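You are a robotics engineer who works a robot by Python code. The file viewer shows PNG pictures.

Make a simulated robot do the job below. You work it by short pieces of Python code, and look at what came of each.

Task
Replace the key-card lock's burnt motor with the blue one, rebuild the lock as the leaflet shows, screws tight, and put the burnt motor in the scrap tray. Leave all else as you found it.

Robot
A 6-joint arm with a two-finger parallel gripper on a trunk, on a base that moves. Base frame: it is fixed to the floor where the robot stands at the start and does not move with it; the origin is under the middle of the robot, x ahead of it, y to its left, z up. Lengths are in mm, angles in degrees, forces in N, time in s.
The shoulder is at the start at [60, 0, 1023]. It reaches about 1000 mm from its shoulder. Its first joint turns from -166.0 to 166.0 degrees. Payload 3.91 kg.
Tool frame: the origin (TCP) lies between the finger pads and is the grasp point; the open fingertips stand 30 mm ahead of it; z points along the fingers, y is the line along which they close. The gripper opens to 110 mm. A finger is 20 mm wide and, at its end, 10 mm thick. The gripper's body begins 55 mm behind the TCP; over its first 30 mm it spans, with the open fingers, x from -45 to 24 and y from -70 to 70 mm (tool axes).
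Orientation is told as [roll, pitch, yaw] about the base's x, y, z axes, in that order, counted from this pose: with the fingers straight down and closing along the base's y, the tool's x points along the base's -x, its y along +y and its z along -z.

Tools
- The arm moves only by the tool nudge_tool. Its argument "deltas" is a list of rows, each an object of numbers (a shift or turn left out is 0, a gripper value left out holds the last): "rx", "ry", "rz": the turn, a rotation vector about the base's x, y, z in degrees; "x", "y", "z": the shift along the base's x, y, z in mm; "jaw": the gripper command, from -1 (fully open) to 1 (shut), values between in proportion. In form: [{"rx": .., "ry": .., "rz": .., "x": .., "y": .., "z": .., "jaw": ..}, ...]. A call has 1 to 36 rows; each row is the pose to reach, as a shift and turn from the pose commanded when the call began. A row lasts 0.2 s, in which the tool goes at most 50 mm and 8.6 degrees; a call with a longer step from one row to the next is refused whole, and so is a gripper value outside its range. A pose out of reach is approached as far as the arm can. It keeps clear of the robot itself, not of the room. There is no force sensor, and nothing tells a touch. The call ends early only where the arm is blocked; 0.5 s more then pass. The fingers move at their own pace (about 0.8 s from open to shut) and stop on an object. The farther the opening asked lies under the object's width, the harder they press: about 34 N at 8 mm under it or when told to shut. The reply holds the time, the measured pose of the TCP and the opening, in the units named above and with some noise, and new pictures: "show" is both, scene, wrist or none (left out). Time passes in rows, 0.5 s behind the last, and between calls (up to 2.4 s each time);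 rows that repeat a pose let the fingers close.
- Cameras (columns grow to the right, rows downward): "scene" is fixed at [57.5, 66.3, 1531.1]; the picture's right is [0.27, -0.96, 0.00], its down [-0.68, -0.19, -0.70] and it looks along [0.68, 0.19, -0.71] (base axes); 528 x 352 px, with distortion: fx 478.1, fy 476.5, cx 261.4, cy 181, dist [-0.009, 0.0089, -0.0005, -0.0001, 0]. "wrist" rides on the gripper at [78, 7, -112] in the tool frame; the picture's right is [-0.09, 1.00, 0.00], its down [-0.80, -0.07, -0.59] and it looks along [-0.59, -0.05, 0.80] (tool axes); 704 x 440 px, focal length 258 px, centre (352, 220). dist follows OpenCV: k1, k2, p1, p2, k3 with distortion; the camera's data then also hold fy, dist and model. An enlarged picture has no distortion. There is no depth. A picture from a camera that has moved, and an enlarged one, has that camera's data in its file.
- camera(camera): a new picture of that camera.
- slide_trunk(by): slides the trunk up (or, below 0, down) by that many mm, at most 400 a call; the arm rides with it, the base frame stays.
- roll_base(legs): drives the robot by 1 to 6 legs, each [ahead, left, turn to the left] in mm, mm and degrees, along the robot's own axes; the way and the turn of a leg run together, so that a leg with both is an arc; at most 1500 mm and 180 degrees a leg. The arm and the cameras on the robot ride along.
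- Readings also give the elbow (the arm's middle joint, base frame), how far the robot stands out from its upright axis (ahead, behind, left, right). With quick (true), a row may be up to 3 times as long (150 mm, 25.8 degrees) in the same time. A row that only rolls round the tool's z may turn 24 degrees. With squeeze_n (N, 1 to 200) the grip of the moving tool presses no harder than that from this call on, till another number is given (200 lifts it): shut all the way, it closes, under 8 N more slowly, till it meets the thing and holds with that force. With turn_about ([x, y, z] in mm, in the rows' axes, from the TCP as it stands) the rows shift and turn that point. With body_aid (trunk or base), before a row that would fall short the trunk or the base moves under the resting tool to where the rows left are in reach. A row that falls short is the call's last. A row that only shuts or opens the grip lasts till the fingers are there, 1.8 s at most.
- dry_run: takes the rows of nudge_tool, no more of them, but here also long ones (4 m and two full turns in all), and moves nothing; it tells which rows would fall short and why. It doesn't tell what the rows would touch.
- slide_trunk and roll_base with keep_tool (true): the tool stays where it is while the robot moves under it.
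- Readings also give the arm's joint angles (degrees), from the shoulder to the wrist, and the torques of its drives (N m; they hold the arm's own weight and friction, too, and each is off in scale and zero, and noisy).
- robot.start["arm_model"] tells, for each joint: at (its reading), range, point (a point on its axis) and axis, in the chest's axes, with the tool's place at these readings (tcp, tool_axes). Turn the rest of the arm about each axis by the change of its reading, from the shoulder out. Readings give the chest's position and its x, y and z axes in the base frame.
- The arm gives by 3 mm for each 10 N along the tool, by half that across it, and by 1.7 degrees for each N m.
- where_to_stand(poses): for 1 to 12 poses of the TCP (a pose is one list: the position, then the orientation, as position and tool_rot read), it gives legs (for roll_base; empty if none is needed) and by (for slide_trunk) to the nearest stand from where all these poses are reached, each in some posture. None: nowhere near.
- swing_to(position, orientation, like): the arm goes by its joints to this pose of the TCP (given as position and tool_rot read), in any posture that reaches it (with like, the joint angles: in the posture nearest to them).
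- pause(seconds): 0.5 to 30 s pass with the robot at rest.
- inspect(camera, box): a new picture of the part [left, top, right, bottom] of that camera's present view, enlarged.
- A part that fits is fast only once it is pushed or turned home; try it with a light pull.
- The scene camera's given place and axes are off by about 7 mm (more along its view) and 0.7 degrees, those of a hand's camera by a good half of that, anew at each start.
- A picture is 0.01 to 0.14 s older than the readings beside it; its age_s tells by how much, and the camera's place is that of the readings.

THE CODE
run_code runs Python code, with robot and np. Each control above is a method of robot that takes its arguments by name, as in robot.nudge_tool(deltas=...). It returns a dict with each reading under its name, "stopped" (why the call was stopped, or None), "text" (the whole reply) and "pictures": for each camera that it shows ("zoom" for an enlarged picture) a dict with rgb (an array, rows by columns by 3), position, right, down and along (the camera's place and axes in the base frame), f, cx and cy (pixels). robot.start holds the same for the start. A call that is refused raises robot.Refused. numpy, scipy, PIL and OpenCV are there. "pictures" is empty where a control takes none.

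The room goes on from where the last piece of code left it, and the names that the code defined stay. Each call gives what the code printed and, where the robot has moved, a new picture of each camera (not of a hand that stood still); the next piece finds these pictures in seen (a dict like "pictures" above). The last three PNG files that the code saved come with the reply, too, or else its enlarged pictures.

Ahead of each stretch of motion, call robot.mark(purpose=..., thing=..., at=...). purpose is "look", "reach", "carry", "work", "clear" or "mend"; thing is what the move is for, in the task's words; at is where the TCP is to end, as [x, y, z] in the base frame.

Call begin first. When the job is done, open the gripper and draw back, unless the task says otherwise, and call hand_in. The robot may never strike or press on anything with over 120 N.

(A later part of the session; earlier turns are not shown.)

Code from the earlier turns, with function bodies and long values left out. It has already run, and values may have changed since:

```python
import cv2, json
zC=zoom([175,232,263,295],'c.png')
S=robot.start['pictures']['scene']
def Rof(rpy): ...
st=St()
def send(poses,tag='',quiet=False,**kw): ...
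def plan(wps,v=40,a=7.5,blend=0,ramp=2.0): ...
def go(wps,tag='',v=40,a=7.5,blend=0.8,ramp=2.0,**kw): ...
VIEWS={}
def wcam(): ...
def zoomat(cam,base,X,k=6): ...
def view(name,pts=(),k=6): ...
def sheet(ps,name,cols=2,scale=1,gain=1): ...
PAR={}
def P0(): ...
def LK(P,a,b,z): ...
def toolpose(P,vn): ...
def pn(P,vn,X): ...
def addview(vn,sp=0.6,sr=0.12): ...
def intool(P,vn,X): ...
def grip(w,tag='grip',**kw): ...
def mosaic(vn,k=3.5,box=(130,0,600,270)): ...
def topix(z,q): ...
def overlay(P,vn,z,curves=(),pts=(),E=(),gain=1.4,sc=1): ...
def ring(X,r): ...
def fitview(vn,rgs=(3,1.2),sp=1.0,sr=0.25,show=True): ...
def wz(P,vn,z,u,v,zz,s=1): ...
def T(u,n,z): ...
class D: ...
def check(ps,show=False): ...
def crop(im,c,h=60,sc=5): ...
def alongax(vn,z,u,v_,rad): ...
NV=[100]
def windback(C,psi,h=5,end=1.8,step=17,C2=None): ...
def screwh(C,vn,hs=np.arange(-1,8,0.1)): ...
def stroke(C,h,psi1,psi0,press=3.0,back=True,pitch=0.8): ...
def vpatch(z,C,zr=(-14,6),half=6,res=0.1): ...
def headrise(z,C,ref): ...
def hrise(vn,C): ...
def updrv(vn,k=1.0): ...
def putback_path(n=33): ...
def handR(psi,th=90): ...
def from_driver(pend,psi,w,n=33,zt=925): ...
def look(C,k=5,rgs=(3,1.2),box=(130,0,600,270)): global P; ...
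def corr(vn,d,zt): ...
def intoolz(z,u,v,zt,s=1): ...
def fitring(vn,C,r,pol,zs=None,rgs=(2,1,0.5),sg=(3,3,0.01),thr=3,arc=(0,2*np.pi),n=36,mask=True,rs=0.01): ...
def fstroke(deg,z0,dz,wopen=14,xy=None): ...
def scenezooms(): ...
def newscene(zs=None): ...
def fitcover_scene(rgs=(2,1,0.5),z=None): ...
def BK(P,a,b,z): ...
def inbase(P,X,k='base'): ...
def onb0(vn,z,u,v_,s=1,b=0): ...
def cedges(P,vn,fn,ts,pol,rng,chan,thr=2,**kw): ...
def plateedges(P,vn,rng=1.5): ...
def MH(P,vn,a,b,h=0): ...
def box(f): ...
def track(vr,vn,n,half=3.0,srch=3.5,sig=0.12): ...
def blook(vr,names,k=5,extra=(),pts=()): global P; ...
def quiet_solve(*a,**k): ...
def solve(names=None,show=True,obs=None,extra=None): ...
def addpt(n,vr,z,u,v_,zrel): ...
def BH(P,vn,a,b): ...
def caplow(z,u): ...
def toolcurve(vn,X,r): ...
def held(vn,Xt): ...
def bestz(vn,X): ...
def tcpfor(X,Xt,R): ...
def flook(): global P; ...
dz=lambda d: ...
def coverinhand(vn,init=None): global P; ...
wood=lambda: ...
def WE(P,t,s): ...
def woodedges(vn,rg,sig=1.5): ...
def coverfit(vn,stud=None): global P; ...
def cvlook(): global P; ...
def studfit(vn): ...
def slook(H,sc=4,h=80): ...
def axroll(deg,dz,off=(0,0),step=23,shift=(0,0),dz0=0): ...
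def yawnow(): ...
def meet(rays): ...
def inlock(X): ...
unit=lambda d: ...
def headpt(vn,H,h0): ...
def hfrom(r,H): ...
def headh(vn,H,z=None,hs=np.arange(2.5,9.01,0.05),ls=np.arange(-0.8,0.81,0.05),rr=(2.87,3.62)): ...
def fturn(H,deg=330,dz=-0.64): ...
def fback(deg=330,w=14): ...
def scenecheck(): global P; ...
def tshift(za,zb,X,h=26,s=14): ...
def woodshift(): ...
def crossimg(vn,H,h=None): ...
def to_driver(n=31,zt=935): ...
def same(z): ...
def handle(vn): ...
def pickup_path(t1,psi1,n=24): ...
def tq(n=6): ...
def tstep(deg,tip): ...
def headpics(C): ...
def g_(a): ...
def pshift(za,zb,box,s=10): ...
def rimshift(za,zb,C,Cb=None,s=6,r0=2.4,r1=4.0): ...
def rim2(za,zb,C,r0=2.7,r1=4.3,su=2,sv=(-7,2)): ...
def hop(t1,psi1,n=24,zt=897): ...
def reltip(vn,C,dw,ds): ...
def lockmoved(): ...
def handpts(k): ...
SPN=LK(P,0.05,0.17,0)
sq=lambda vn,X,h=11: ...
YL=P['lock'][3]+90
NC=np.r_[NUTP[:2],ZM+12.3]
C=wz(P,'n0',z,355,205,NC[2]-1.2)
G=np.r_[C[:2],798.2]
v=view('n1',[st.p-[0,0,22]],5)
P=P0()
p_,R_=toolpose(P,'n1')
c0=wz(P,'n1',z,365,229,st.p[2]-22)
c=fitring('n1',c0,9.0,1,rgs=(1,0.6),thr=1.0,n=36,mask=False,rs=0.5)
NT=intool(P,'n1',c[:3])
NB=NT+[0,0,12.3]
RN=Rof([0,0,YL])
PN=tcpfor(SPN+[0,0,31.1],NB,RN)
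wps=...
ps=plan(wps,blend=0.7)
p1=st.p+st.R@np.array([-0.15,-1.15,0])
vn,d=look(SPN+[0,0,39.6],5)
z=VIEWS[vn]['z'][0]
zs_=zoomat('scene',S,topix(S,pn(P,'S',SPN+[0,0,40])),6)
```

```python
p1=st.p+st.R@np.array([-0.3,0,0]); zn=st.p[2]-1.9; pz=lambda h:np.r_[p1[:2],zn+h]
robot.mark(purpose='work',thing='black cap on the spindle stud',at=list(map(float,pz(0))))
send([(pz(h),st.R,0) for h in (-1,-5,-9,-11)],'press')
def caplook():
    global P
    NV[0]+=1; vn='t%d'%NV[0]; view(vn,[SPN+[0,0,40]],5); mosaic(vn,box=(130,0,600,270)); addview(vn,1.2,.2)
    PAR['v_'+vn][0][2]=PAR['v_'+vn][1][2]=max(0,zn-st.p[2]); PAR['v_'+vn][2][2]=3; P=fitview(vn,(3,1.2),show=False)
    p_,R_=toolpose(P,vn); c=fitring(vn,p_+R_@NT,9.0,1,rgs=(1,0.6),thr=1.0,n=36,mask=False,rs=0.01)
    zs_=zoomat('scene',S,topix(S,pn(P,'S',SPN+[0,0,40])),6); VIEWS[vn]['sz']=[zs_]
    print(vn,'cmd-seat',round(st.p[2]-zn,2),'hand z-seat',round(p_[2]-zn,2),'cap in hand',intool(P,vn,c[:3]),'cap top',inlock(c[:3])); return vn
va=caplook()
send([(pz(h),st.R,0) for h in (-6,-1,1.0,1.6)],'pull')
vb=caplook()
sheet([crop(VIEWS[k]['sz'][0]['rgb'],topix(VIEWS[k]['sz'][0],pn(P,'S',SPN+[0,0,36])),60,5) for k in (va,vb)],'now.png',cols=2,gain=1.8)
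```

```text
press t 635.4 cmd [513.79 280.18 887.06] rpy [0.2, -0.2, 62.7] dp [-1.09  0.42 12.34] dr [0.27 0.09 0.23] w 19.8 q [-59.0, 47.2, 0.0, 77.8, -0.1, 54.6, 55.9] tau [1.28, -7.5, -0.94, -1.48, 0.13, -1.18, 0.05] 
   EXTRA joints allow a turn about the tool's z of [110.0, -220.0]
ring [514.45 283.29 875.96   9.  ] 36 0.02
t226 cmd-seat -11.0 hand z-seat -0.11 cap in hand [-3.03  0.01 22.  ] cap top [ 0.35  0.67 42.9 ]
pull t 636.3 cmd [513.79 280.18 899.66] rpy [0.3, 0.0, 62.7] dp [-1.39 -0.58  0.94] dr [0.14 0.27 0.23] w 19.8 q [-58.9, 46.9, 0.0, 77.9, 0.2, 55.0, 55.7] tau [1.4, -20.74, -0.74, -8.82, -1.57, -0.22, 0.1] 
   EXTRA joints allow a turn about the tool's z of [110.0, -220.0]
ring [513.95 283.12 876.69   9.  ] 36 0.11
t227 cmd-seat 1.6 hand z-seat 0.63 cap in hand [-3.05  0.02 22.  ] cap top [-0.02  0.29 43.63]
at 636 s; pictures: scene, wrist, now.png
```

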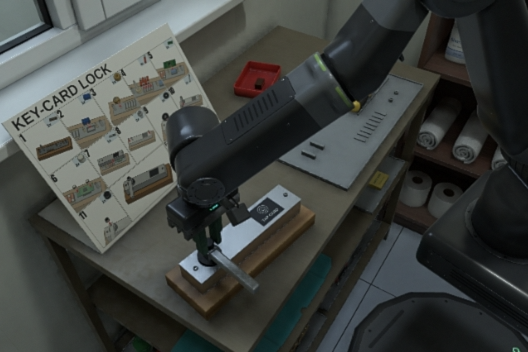

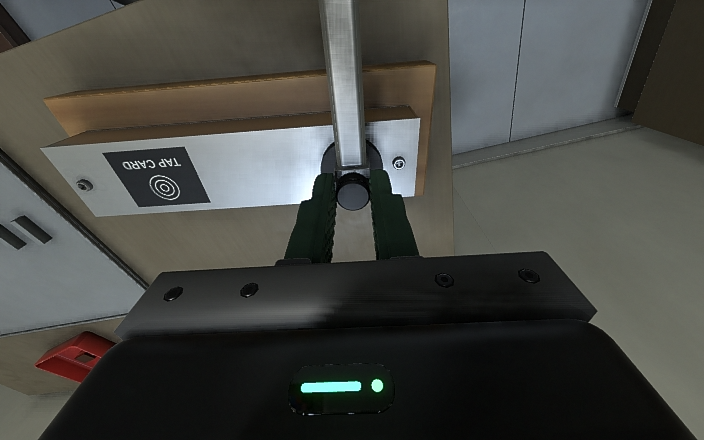

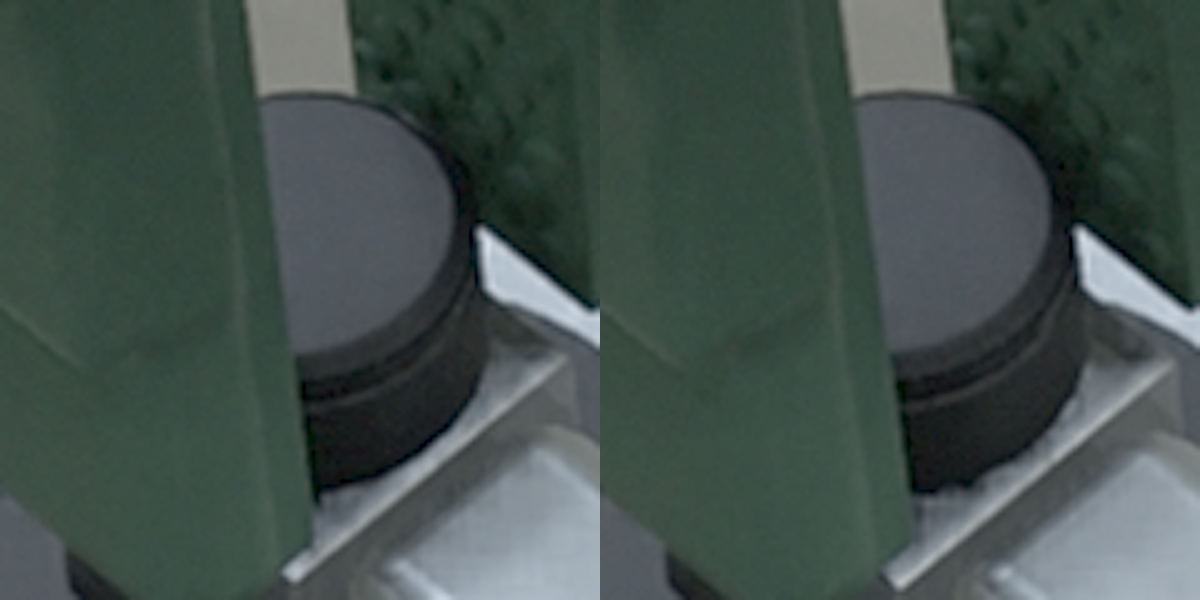

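```python
robot.mark(purpose='clear',thing='black cap',at=list(map(float,pz(0)+np.array([150,-130,130]))))
send([(pz(h),st.R,0) for h in (-2,-4,-0.8)]+[(pz(-0.8),st.R,40)],'release')
END=np.array([700,90,1040.])
wps=[(st.p+[0,0,42],None,50,18),(END,None,90,40)]
ps=plan(wps,blend=0.8); check(ps); send(ps,'clear')
newscene(); P=fitcover_scene(z=833.06)
zs=[zoomat('scene',S,topix(S,pn(P,'S',X)),k_) for X,k_ in ((SPN+[0,-25,20],4),(LK(P,170,0,0),5),(T(1080,470,775),3),(np.array([1125,395,770.]),5))]
sheet(zs,'now.png',cols=2,gain=1.3,scale=1.3)
```

```text
release t 637.4 cmd [513.79 280.18 897.26] rpy [0.0, 0.4, 62.1] dp [ 0.71 -1.28  1.74] dr [-0.35  0.19 -0.37] w 40.0 q [-58.8, 47.1, 0.0, 77.7, 0.3, 55.3, 56.0] tau [0.53, -19.19, -0.83, -9.04, -1.1, -0.12, 0.12] 
   EXTRA joints allow a turn about the tool's z of [110.0, -220.0]
rows 12 max step [38.2  0. ] qmin [-58.81   9.22   0.    76.89   0.06  55.4   42.11] qmax [-45.04  46.92   0.   108.01   0.08  62.69  55.89] max dq [2.48 4.72 0.   5.19 0.   1.92 2.48]
clear t 641.5 cmd [ 700.   90. 1040.] rpy [0.2, 0.0, 62.4] dp [ 1.4 -0.6  0.6] dr [ 0.09  0.18 -0.07] w 90.6 q [-45.0, 9.0, 0.0, 108.2, 0.2, 62.7, 42.1] tau [0.19, -6.2, -0.96, -9.73, -1.1, -0.24, 0.11] 
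   EXTRA joints allow a turn about the tool's z of [130.0, -210.0]
cover [513.83 282.85 833.06 -27.53] vs start [ 0.64  1.09  0.   -0.45] [37, 12, 37, 12, 8, 8, 8, 8] 0.01
at 642 s; pictures: scene, wrist, now.png
```

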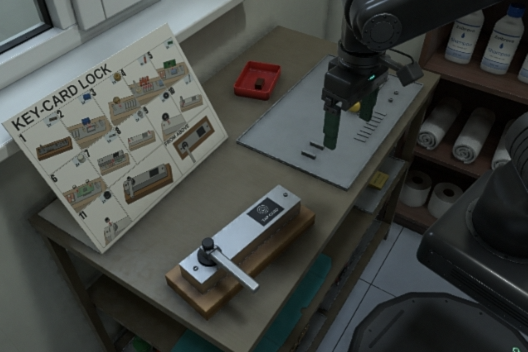

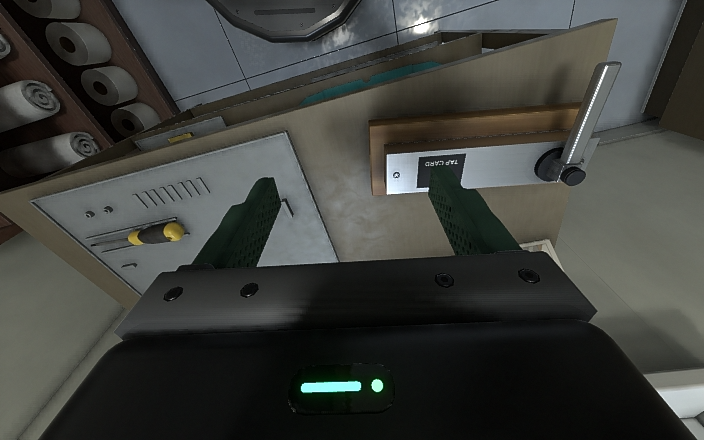

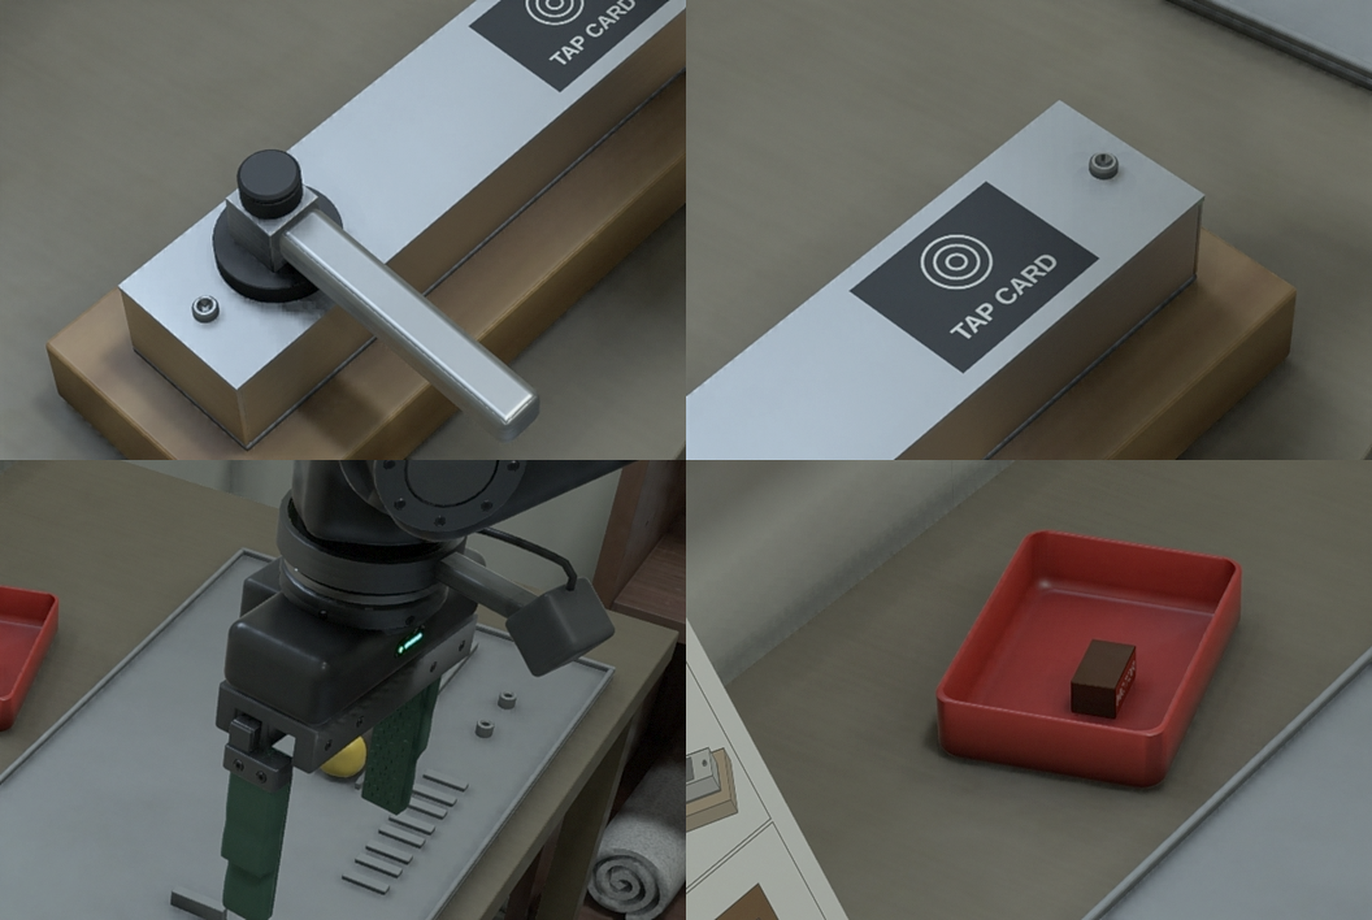

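```python
now=robot.camera(camera='scene')['pictures']['scene']; s0_=robot.start['pictures']['scene']
zc2=robot.inspect(camera='scene',box=[175,232,263,295])['pictures']['zoom']
zl_=robot.inspect(camera='scene',box=[140,100,240,180])['pictures']['zoom']
w_=wcam(); zd=zoomat('wrist',w_,T(1100,438,780),4)
sheet([s0_,now,zC,zc2,zl_,cv2.resize(zd['rgb'],(528,330))],'now.png',cols=2,gain=1.3,scale=1.25)
print('cap shift px',pshift(zC,zc2,(150,40,240,130),s=10),'lever end',pshift(zC,zc2,(400,250,500,340),s=10),'block',pshift(zC,zc2,(14,200,70,260),s=10))
```

```text
cap shift px [-2.75 -2.57  0.98] lever end [-5.48 -0.52  0.99] block [-2.23 -2.91  1.  ]
at 642 s; pictures: now.png
```

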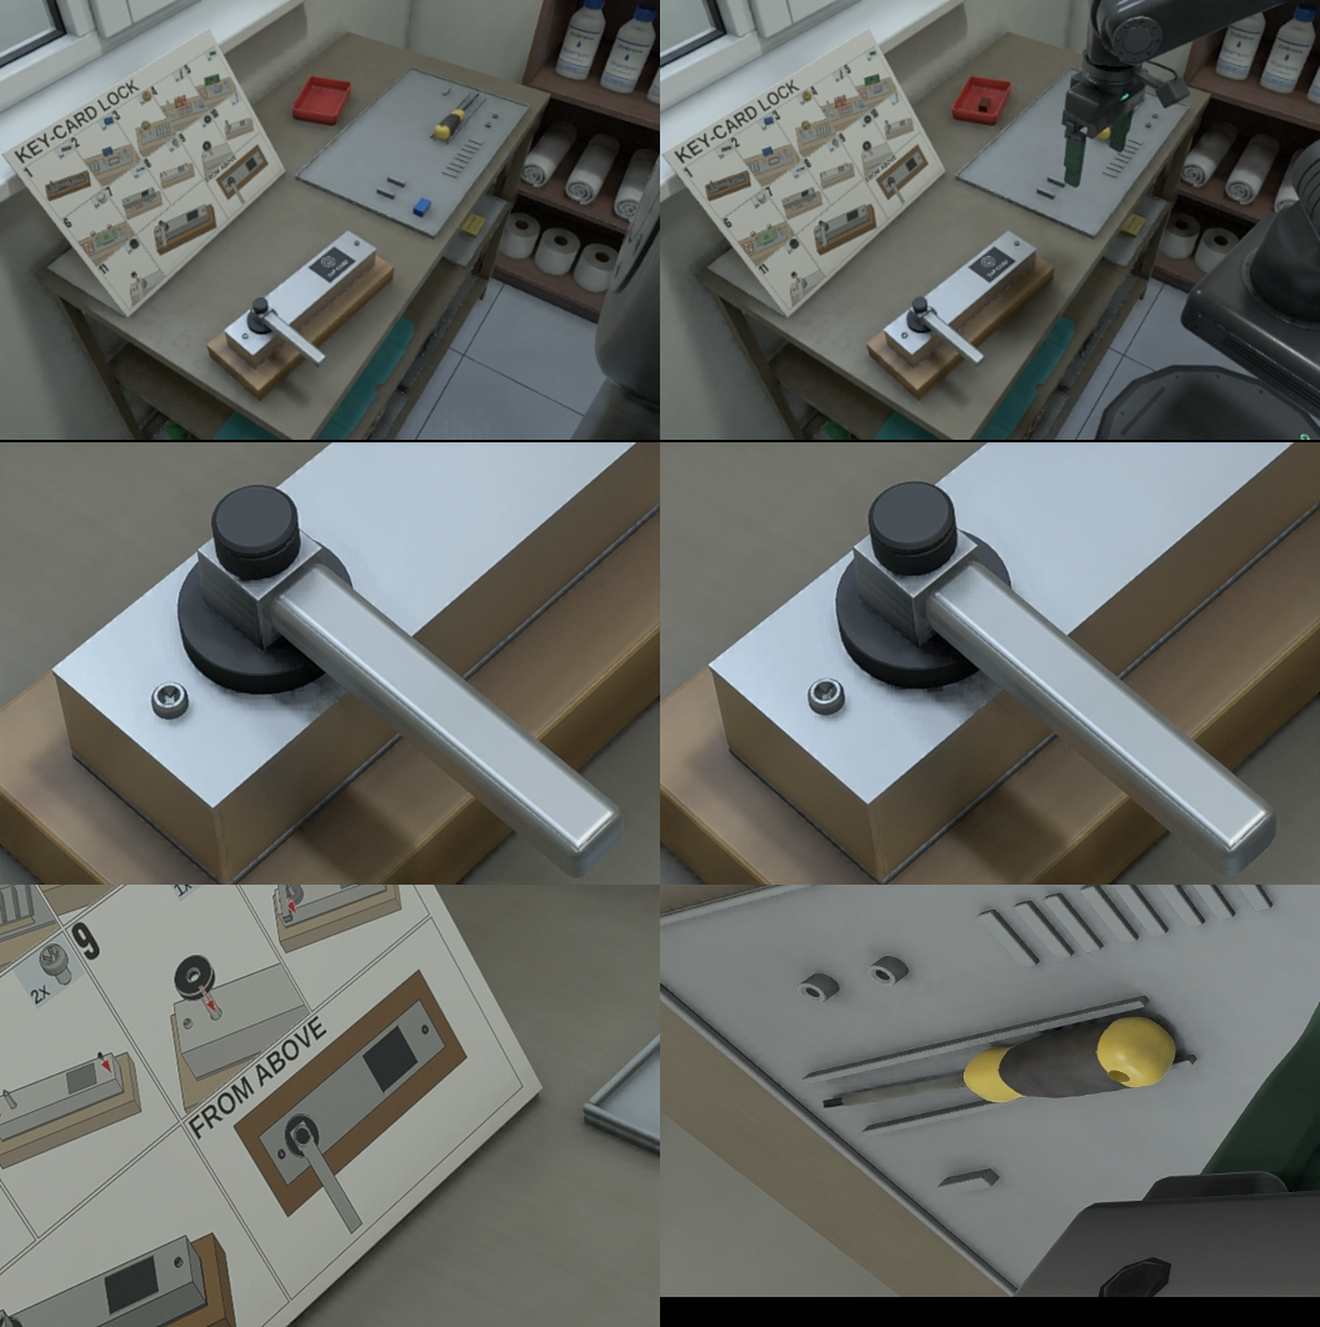

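Request:
hand_in()

```text
Handed in.
```

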